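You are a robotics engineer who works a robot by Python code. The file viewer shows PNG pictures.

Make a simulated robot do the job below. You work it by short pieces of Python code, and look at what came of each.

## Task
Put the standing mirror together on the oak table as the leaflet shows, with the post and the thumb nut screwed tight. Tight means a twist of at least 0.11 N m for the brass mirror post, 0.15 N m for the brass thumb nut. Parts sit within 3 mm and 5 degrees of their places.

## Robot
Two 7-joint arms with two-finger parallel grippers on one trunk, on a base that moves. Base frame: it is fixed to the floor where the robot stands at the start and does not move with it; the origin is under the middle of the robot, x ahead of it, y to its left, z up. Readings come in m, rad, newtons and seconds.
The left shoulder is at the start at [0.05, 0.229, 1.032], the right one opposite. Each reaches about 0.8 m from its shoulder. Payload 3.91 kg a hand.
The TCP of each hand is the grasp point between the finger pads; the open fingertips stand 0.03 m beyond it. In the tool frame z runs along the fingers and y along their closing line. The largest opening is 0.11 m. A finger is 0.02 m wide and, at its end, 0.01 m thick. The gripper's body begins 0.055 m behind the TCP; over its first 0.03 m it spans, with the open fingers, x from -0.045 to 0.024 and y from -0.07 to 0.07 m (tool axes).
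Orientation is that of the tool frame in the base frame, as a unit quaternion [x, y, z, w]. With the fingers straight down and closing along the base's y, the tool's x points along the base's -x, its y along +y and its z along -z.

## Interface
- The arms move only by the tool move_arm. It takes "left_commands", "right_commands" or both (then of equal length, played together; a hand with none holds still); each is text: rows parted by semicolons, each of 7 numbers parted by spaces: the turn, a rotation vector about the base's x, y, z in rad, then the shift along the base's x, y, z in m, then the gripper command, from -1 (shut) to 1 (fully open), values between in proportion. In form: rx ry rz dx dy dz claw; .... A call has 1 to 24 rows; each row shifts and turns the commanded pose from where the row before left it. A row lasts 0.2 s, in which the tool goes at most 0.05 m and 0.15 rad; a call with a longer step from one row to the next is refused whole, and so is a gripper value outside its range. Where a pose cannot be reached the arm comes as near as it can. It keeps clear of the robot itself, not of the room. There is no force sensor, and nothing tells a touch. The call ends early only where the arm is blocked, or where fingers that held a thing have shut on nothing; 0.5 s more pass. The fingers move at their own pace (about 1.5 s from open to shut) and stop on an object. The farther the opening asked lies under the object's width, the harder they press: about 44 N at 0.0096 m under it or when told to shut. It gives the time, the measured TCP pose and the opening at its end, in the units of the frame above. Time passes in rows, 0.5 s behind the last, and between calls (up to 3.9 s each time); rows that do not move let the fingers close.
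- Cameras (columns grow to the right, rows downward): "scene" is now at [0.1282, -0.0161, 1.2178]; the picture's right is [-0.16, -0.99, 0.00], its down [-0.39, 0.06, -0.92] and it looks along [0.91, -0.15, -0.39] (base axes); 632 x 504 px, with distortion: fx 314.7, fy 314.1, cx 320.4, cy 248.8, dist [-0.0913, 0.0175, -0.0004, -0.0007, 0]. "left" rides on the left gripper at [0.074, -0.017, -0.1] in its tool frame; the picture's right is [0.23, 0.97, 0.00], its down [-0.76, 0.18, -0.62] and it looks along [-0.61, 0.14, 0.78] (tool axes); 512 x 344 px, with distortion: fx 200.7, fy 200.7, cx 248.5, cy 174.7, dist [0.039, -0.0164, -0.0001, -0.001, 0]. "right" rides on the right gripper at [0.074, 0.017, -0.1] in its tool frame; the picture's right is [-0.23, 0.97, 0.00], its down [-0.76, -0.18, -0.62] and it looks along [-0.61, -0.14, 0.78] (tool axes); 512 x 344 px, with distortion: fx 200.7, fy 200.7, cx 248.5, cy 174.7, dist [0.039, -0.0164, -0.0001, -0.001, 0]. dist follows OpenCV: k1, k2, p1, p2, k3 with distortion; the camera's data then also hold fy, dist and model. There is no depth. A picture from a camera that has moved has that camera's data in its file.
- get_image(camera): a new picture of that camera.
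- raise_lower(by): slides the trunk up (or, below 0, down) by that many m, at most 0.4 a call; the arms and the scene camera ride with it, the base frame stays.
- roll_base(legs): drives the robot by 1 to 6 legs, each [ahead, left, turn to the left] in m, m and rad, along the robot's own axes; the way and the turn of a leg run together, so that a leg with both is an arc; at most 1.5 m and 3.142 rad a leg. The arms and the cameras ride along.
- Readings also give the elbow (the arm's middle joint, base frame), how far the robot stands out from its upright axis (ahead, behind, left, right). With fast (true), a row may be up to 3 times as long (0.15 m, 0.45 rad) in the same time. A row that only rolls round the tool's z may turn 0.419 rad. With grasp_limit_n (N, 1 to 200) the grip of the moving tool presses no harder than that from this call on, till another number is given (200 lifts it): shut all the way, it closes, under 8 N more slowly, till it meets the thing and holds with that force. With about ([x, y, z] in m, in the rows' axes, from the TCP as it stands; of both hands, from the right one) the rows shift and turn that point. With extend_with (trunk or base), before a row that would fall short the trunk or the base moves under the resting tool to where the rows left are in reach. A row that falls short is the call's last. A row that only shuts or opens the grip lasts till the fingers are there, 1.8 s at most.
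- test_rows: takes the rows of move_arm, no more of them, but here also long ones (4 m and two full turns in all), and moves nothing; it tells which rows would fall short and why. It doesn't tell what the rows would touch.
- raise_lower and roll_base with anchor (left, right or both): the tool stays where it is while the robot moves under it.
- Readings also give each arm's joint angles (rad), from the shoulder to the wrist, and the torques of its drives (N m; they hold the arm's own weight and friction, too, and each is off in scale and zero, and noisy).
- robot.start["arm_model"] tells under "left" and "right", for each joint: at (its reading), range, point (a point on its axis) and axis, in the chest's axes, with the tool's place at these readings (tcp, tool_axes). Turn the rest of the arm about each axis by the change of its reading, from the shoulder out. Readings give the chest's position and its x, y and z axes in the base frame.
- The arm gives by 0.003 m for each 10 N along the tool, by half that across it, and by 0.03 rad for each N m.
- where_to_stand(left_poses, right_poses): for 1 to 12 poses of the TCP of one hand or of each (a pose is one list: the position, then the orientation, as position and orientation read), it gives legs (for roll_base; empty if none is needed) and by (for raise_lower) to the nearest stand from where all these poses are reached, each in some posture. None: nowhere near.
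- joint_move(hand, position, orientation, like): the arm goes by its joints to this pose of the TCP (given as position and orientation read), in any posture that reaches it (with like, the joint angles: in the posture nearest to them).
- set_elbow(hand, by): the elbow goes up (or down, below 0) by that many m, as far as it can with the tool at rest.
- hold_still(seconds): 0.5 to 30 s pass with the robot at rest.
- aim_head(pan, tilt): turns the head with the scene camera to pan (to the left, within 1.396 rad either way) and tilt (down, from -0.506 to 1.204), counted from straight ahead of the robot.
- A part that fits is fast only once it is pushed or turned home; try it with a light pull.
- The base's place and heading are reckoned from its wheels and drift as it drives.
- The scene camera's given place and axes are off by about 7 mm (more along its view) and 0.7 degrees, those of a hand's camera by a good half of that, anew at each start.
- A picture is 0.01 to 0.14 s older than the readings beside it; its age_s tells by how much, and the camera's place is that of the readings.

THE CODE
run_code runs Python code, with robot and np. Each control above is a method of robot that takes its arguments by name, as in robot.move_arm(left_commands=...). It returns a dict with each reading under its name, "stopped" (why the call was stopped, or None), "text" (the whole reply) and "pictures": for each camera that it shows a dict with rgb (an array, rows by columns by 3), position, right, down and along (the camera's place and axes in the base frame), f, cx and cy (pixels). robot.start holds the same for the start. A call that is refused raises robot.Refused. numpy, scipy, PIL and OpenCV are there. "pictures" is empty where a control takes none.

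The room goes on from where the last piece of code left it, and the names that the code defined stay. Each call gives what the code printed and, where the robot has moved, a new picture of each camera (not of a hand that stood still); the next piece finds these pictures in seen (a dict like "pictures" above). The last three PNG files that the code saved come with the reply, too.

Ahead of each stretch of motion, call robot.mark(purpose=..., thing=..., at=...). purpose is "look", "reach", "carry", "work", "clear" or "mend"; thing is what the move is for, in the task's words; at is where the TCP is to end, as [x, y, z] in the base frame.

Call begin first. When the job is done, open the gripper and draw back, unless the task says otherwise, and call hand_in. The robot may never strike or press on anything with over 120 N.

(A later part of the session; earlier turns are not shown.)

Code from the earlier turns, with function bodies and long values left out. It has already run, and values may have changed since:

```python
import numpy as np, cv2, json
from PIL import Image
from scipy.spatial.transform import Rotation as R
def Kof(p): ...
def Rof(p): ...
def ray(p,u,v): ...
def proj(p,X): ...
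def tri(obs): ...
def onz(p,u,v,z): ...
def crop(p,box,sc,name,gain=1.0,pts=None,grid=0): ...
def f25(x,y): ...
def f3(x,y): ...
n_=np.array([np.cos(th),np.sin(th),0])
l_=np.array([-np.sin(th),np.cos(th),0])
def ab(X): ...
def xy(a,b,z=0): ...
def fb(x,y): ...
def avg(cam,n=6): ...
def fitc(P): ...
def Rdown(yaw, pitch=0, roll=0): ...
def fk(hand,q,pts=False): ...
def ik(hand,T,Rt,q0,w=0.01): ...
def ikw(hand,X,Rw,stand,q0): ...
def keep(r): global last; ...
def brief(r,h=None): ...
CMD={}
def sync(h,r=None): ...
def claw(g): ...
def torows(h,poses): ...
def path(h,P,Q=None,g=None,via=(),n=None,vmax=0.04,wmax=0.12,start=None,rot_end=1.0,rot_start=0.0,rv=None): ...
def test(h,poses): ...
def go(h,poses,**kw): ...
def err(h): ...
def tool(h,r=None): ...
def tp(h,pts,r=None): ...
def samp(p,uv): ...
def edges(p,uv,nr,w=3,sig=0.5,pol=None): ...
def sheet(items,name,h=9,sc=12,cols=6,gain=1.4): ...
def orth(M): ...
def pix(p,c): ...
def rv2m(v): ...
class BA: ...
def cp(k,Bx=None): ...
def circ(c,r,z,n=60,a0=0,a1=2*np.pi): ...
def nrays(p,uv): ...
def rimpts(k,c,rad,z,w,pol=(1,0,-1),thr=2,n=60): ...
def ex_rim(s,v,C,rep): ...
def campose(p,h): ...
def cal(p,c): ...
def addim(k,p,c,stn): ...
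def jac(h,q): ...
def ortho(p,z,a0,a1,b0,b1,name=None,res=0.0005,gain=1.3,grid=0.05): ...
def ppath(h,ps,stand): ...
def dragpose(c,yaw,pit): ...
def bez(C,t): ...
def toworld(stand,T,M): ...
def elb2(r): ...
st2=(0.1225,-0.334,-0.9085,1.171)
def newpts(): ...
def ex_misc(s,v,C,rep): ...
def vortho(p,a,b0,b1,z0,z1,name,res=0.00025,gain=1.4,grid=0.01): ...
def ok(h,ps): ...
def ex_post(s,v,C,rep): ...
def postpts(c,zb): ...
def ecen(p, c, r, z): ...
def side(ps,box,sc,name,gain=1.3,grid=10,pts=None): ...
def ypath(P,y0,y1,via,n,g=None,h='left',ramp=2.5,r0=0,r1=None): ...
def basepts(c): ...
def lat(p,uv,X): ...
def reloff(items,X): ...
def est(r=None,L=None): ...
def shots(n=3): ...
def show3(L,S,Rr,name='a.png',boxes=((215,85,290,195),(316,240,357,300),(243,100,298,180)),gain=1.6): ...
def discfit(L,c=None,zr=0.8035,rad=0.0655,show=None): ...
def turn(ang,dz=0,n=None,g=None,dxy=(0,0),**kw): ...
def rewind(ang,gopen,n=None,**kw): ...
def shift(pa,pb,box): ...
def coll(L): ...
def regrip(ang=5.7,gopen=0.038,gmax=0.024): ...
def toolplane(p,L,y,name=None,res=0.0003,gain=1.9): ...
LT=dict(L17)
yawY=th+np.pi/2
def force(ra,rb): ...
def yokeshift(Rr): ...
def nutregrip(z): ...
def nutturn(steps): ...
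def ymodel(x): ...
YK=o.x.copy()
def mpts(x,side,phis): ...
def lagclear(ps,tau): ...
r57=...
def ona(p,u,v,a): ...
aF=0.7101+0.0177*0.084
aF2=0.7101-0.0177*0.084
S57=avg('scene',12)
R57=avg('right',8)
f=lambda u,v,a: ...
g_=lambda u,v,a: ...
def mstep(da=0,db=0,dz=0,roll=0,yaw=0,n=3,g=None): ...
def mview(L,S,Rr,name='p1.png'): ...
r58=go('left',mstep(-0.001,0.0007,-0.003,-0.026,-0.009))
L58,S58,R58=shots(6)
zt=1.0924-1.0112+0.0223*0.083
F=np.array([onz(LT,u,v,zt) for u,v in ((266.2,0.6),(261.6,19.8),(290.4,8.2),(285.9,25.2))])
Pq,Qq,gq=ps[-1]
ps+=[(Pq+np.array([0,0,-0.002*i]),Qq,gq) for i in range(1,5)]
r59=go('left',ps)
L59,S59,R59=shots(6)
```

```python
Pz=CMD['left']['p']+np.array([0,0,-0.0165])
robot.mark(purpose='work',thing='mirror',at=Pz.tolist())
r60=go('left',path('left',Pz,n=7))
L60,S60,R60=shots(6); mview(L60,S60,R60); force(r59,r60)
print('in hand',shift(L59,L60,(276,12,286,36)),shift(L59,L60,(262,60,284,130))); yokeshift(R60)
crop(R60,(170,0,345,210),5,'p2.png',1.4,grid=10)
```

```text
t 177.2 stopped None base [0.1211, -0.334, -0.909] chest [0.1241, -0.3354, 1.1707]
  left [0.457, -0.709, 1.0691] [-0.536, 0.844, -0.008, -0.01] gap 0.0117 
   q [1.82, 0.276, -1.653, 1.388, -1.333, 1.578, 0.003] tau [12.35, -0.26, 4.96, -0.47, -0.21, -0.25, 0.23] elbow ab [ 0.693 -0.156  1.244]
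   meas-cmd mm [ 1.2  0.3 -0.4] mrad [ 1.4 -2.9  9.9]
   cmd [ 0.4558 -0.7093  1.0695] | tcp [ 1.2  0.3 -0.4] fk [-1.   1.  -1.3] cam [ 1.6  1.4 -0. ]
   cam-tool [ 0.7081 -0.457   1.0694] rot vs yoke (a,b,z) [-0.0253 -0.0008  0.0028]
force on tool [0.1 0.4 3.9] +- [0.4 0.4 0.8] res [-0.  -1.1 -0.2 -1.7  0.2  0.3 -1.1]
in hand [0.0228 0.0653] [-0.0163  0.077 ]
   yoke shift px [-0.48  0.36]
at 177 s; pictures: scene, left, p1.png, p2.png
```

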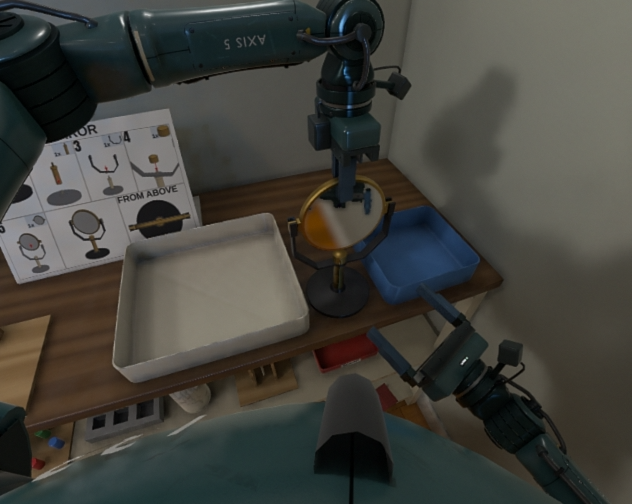

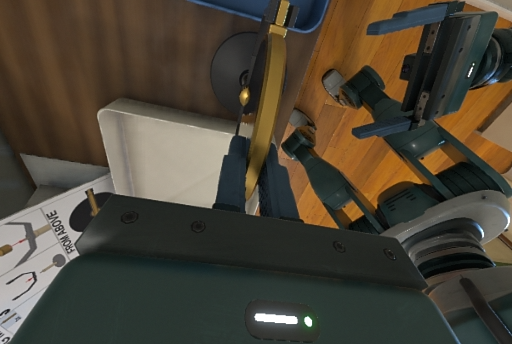

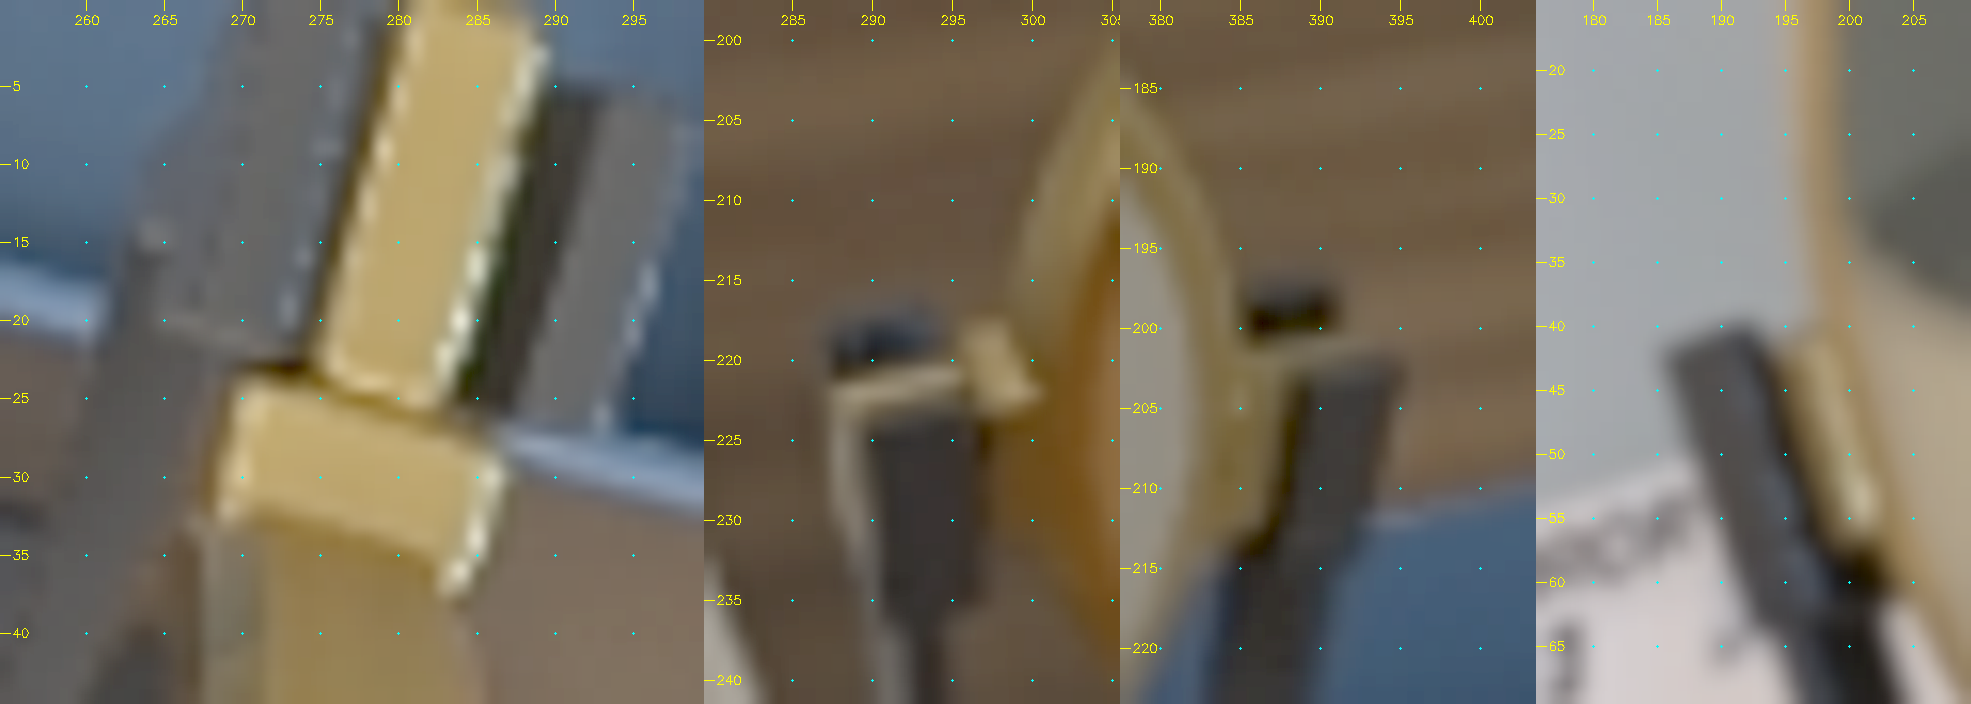

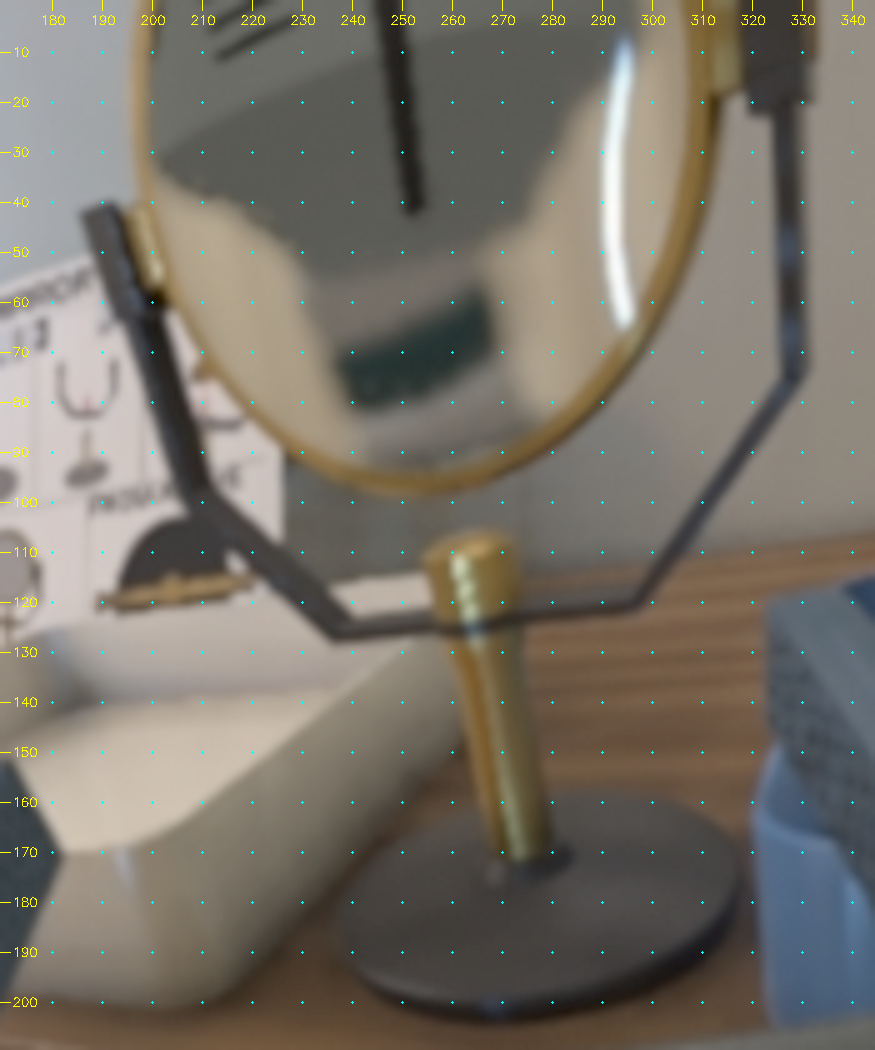

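```python
pR=cal(R60,'right'); print('shoulder bottoms',g_(200,57.7,aF-.006),g_(314.5,19,aF2-.006),'slot floor',YK[5].round(4))
Pz=CMD['left']['p']+np.array([0,0,-0.0055])
robot.mark(purpose='work',thing='mirror',at=Pz.tolist())
r61=go('left',path('left',Pz,n=4))
L61,S61,R61=shots(6); mview(L61,S61,R61); force(r59,r61)
print('in hand',shift(L60,L61,(276,12,286,36)),shift(L60,L61,(262,60,284,130))); yokeshift(R61)
print('mirror in right cam',shift(R60,R61,(235,90,275,102)),shift(R60,R61,(194,38,205,62)),shift(R60,R61,(310,8,320,24)))
```

```text
shoulder bottoms [ 0.7056 -0.3876  0.9899] [ 0.7026 -0.5353  0.9896] slot floor 0.9909
t 178.1 stopped None base [0.1211, -0.334, -0.909] chest [0.1236, -0.3343, 1.1705]
  left [0.4568, -0.7089, 1.069] [-0.537, 0.844, -0.008, -0.009] gap 0.0117 
   q [1.82, 0.276, -1.653, 1.388, -1.337, 1.578, 0.003] tau [7.79, -1.68, 2.45, -0.16, -0.24, -0.38, 0.32] elbow ab [ 0.693 -0.153  1.246]
   meas-cmd mm [1.  0.4 5. ] mrad [ 2.5 -4.6 11.6]
   cmd [ 0.4558 -0.7093  1.064 ] | tcp [1.  0.4 5. ] fk [-0.3  0.6  4.4] cam [1.7 1.4 5.9]
   cam-tool [ 0.7083 -0.457   1.0699] rot vs yoke (a,b,z) [-0.0251 -0.005   0.0024]
force on tool [ 0.4  1.3 13.7] +- [0.4 0.4 0.8] res [ 0.4  0.3 -0.9 -0.9  0.5 -0.2 -2.4]
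in hand [-0.0089 -0.001 ] [-0.0089 -0.0036]
   yoke shift px [-0.26  0.49]
mirror in right cam [0.1244 0.0238] [0.393  0.2681] [0.1417 0.0838]
at 178 s; pictures: scene, p1.png
```

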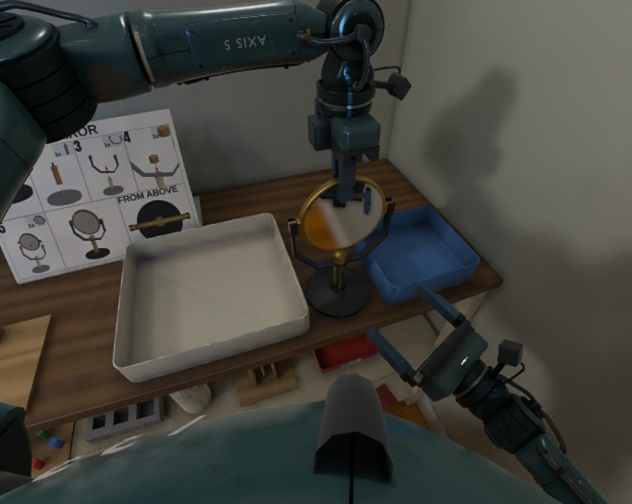

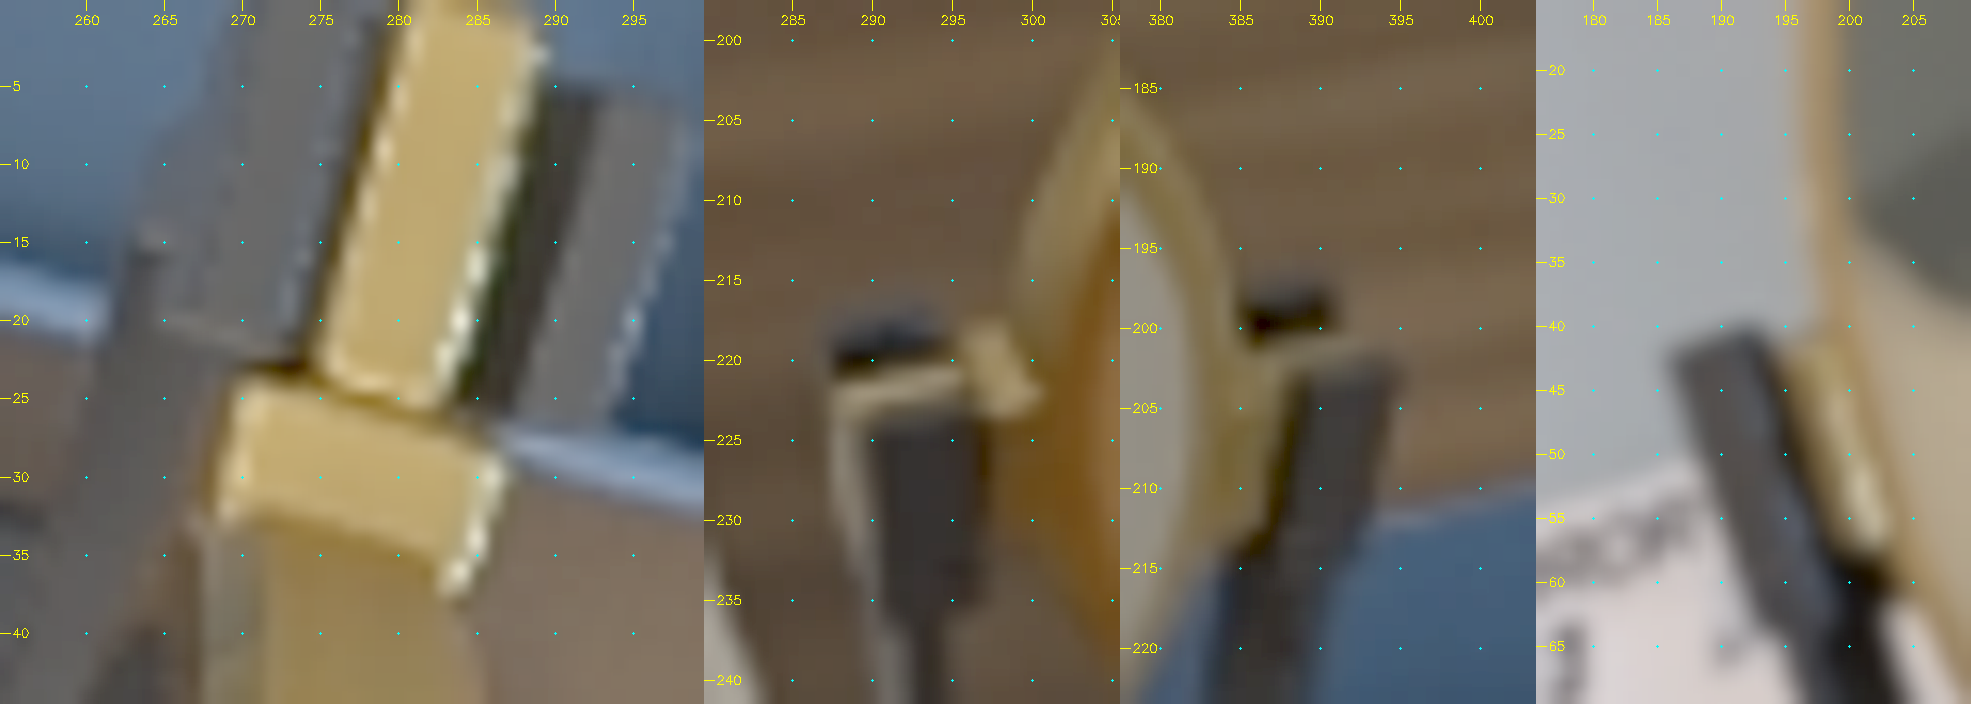

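```python
P0,Q0=CMD['left']['p'],CMD['left']['R']; P1=P0+np.array([0,0,0.005])
ps=[(P0+np.array([0,0,0.0025]),Q0,0.0),(P1,Q0,0.0),(P1,Q0,0.06)]
Pe=xy(0.62,-0.26,1.13)
ps+=path('left',Pe,g=0.11,via=[np.r_[P1[:2],1.125],np.r_[P1[:2],1.14],np.r_[P1[:2],1.145]],n=12,start=(P1,Q0,0.06))
good=ok('left',ps); ppath('left',ps,st2)
if good:
    robot.mark(purpose='clear',thing='mirror',at=Pe.tolist())
    r62=go('left',ps)
    L62,S62,R62=shots(6); mview(L62,S62,R62)
    crop(R62,(170,0,345,210),5,'p2.png',1.4,grid=10); crop(S62,(265,160,415,330),6,'p3.png',1.6)
    yokeshift(R62); print('mirror in right cam',shift(R60,R62,(235,90,275,102)),shift(R60,R62,(194,38,205,62)),shift(R60,R62,(310,8,320,24)))
```

```text
every row is in reach
rows 15 max step 0.0271 0
[ 0.707 -0.459  1.066] [ 1.81  0.28 -1.65  1.38 -1.34  1.57 -0.01] 0.0 0.0 [ 0.692 -0.153  1.243]
[ 0.707 -0.459  1.069] [ 1.82  0.28 -1.65  1.38 -1.34  1.58 -0.01] 0.0 0.0 [ 0.691 -0.154  1.244]
[ 0.707 -0.459  1.069] [ 1.82  0.28 -1.65  1.38 -1.34  1.58 -0.01] 0.0 0.0 [ 0.691 -0.154  1.244]
[ 0.707 -0.459  1.078] [ 1.83  0.28 -1.64  1.37 -1.32  1.59 -0.02] 0.0 0.0 [ 0.69  -0.154  1.248]
[ 0.707 -0.459  1.097] [ 1.86  0.27 -1.63  1.35 -1.3   1.63 -0.03] 0.0 0.0 [ 0.688 -0.155  1.257]
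[ 0.706 -0.455  1.124] [ 1.9   0.27 -1.6   1.33 -1.27  1.67 -0.03] 0.0 0.0 [ 0.684 -0.153  1.269]
[ 0.696 -0.434  1.136] [ 1.93  0.33 -1.59  1.43 -1.25  1.69  0.01] 0.0 0.0 [ 0.687 -0.133  1.276]
[ 0.686 -0.41   1.138] [ 1.94  0.41 -1.58  1.55 -1.23  1.69  0.05] 0.0 0.0 [ 0.69  -0.108  1.277]
[ 0.675 -0.385  1.138] [ 1.95  0.49 -1.57  1.67 -1.22  1.69  0.1 ] 0.0 0.0 [ 0.692 -0.083  1.277]
[ 0.664 -0.36   1.137] [ 1.96  0.57 -1.56  1.78 -1.2   1.69  0.13] 0.0 0.0 [ 0.692 -0.059  1.276]
[ 0.653 -0.335  1.135] [ 1.98  0.64 -1.55  1.89 -1.18  1.69  0.16] 0.0 0.0 [ 0.69  -0.036  1.274]
[ 0.642 -0.31   1.134] [ 1.99  0.72 -1.54  1.98 -1.16  1.69  0.19] 0.0 0.0 [ 0.687 -0.012  1.271]
[ 0.631 -0.286  1.132] [ 2.    0.8  -1.53  2.08 -1.14  1.7   0.21] 0.0 0.0 [0.682 0.011 1.268]
[ 0.624 -0.269  1.131] [ 2.01  0.85 -1.52  2.14 -1.13  1.7   0.22] 0.0 0.0 [0.678 0.027 1.265]
[ 0.62 -0.26  1.13] [ 2.01  0.88 -1.51  2.17 -1.12  1.7   0.22] 0.0 0.0 [0.675 0.036 1.263]
t 182.1 stopped None base [0.1211, -0.334, -0.909] chest [0.1241, -0.3348, 1.1704]
  left [0.4578, -0.4898, 1.1286] [-0.537, 0.843, -0.007, -0.011] gap 0.1099 
   q [2.009, 0.881, -1.513, 2.178, -1.117, 1.703, 0.241] tau [7.46, -2.81, 4.45, -2.45, -0.04, -0.03, 0.19] elbow ab [0.679 0.036 1.262]
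   meas-cmd mm [-0.3  2.3 -1.4] mrad [ 2.  -0.1 12.6]
   cmd [ 0.4581 -0.4921  1.13  ] | tcp [-0.3  2.3 -1.4] fk [-0.5  1.9 -2.2] cam [ 1.9  2.1 -1.6]
   cam-tool [ 0.6208 -0.2573  1.1284] rot vs yoke (a,b,z) [-0.0241  0.0011  0.0038]
   yoke shift px [-0.59  0.48]
mirror in right cam [-0.0301 -0.0407] [-0.0205 -0.044 ] [ 0.0094 -0.2254]
at 182 s; pictures: scene, left, p1.png, p2.png, p3.png
```

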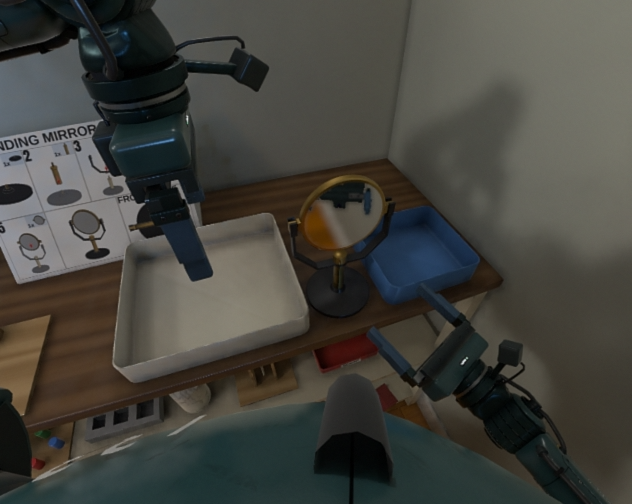

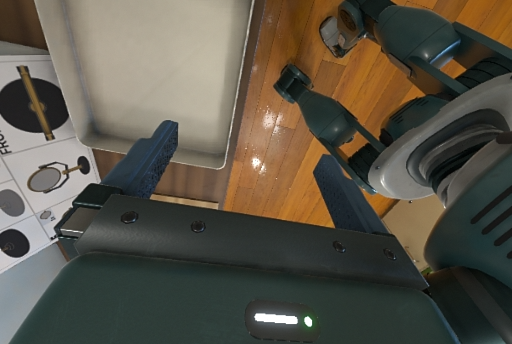

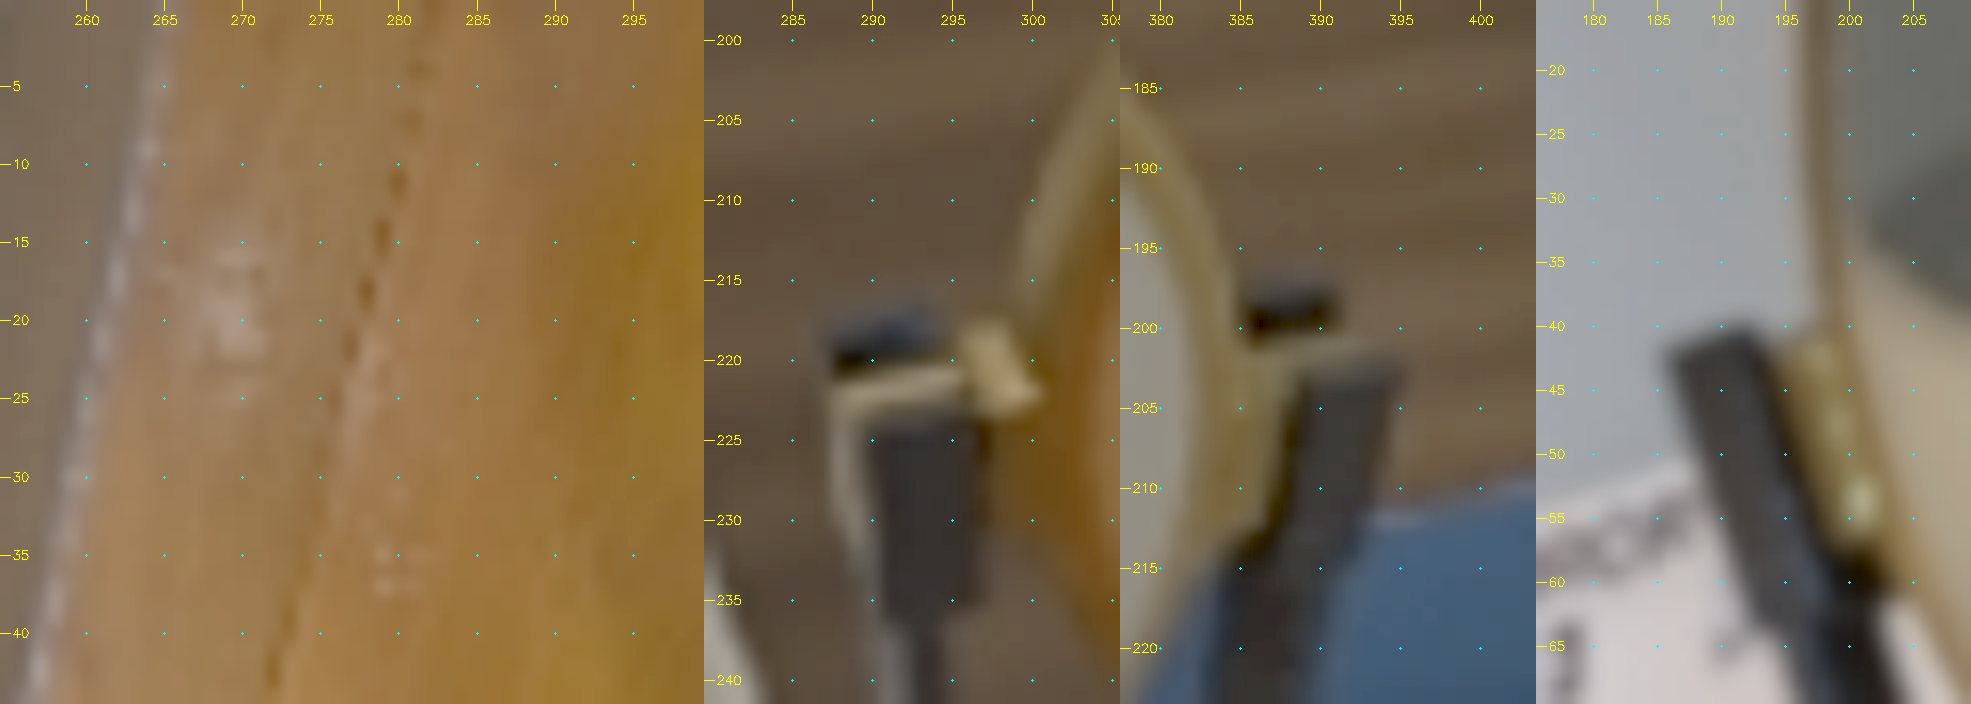

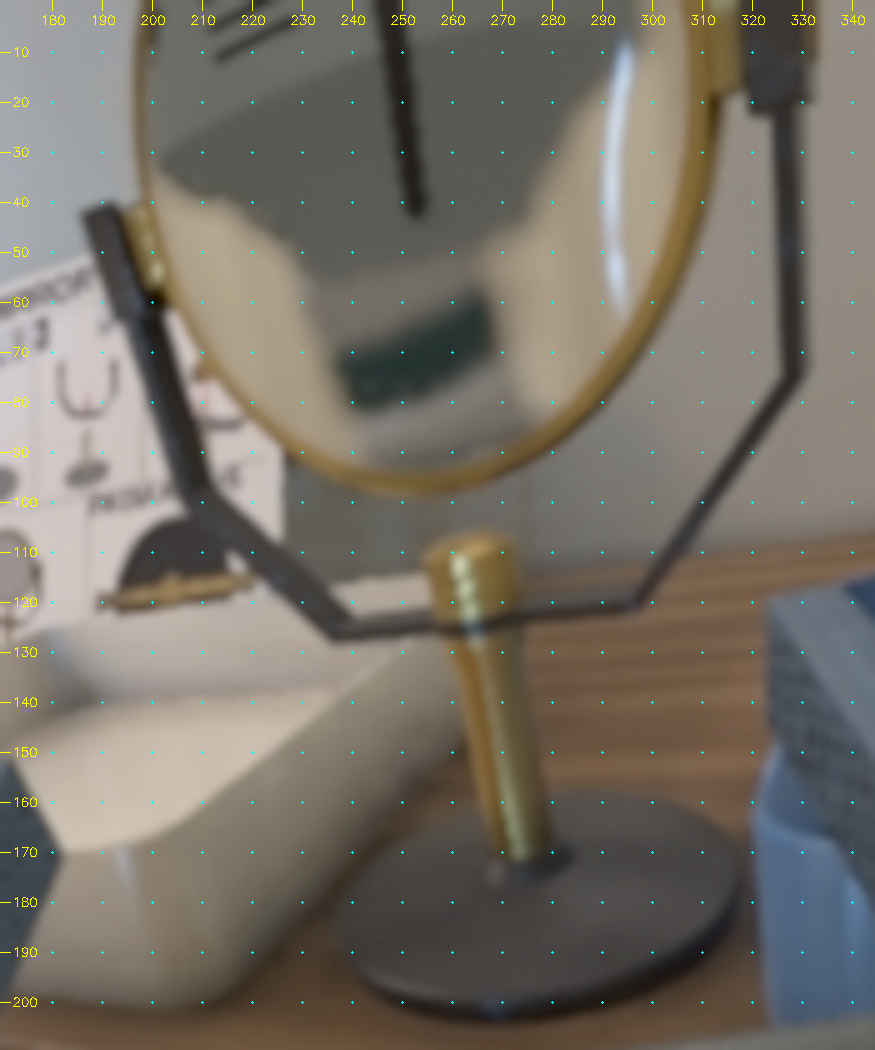

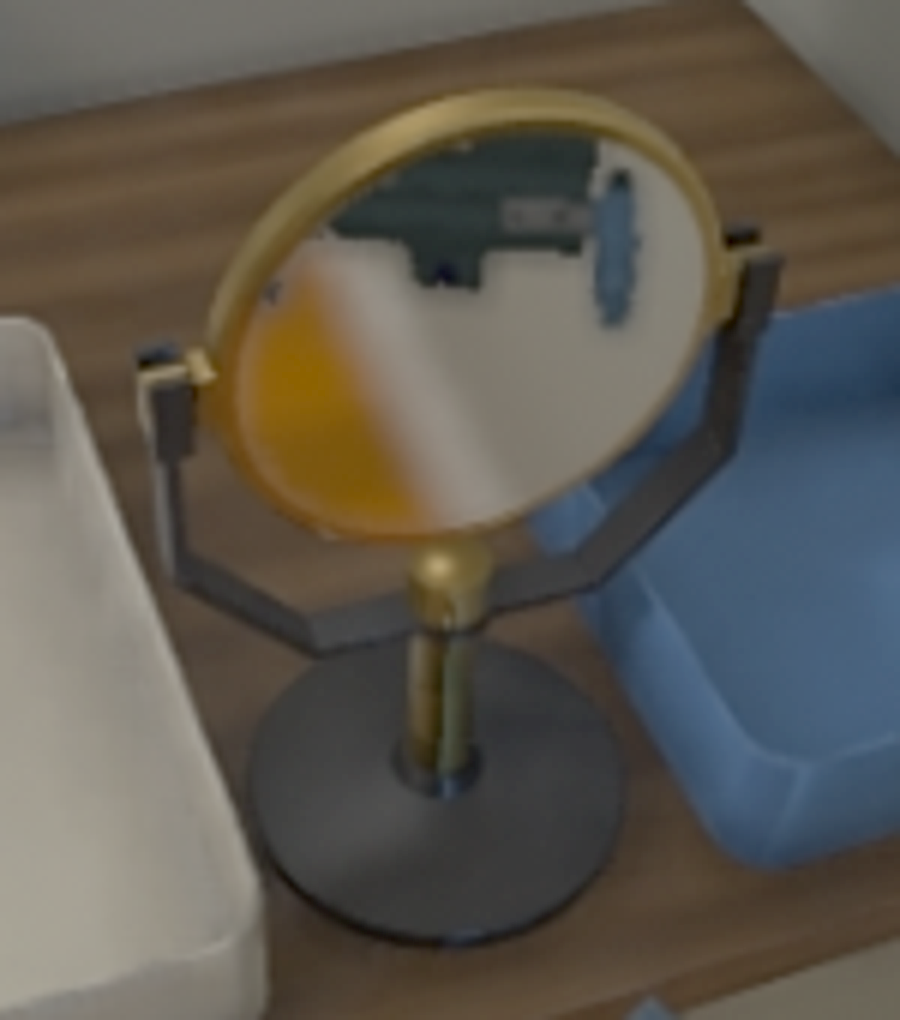

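Request:
hand_in()

```text
Handed in.
```

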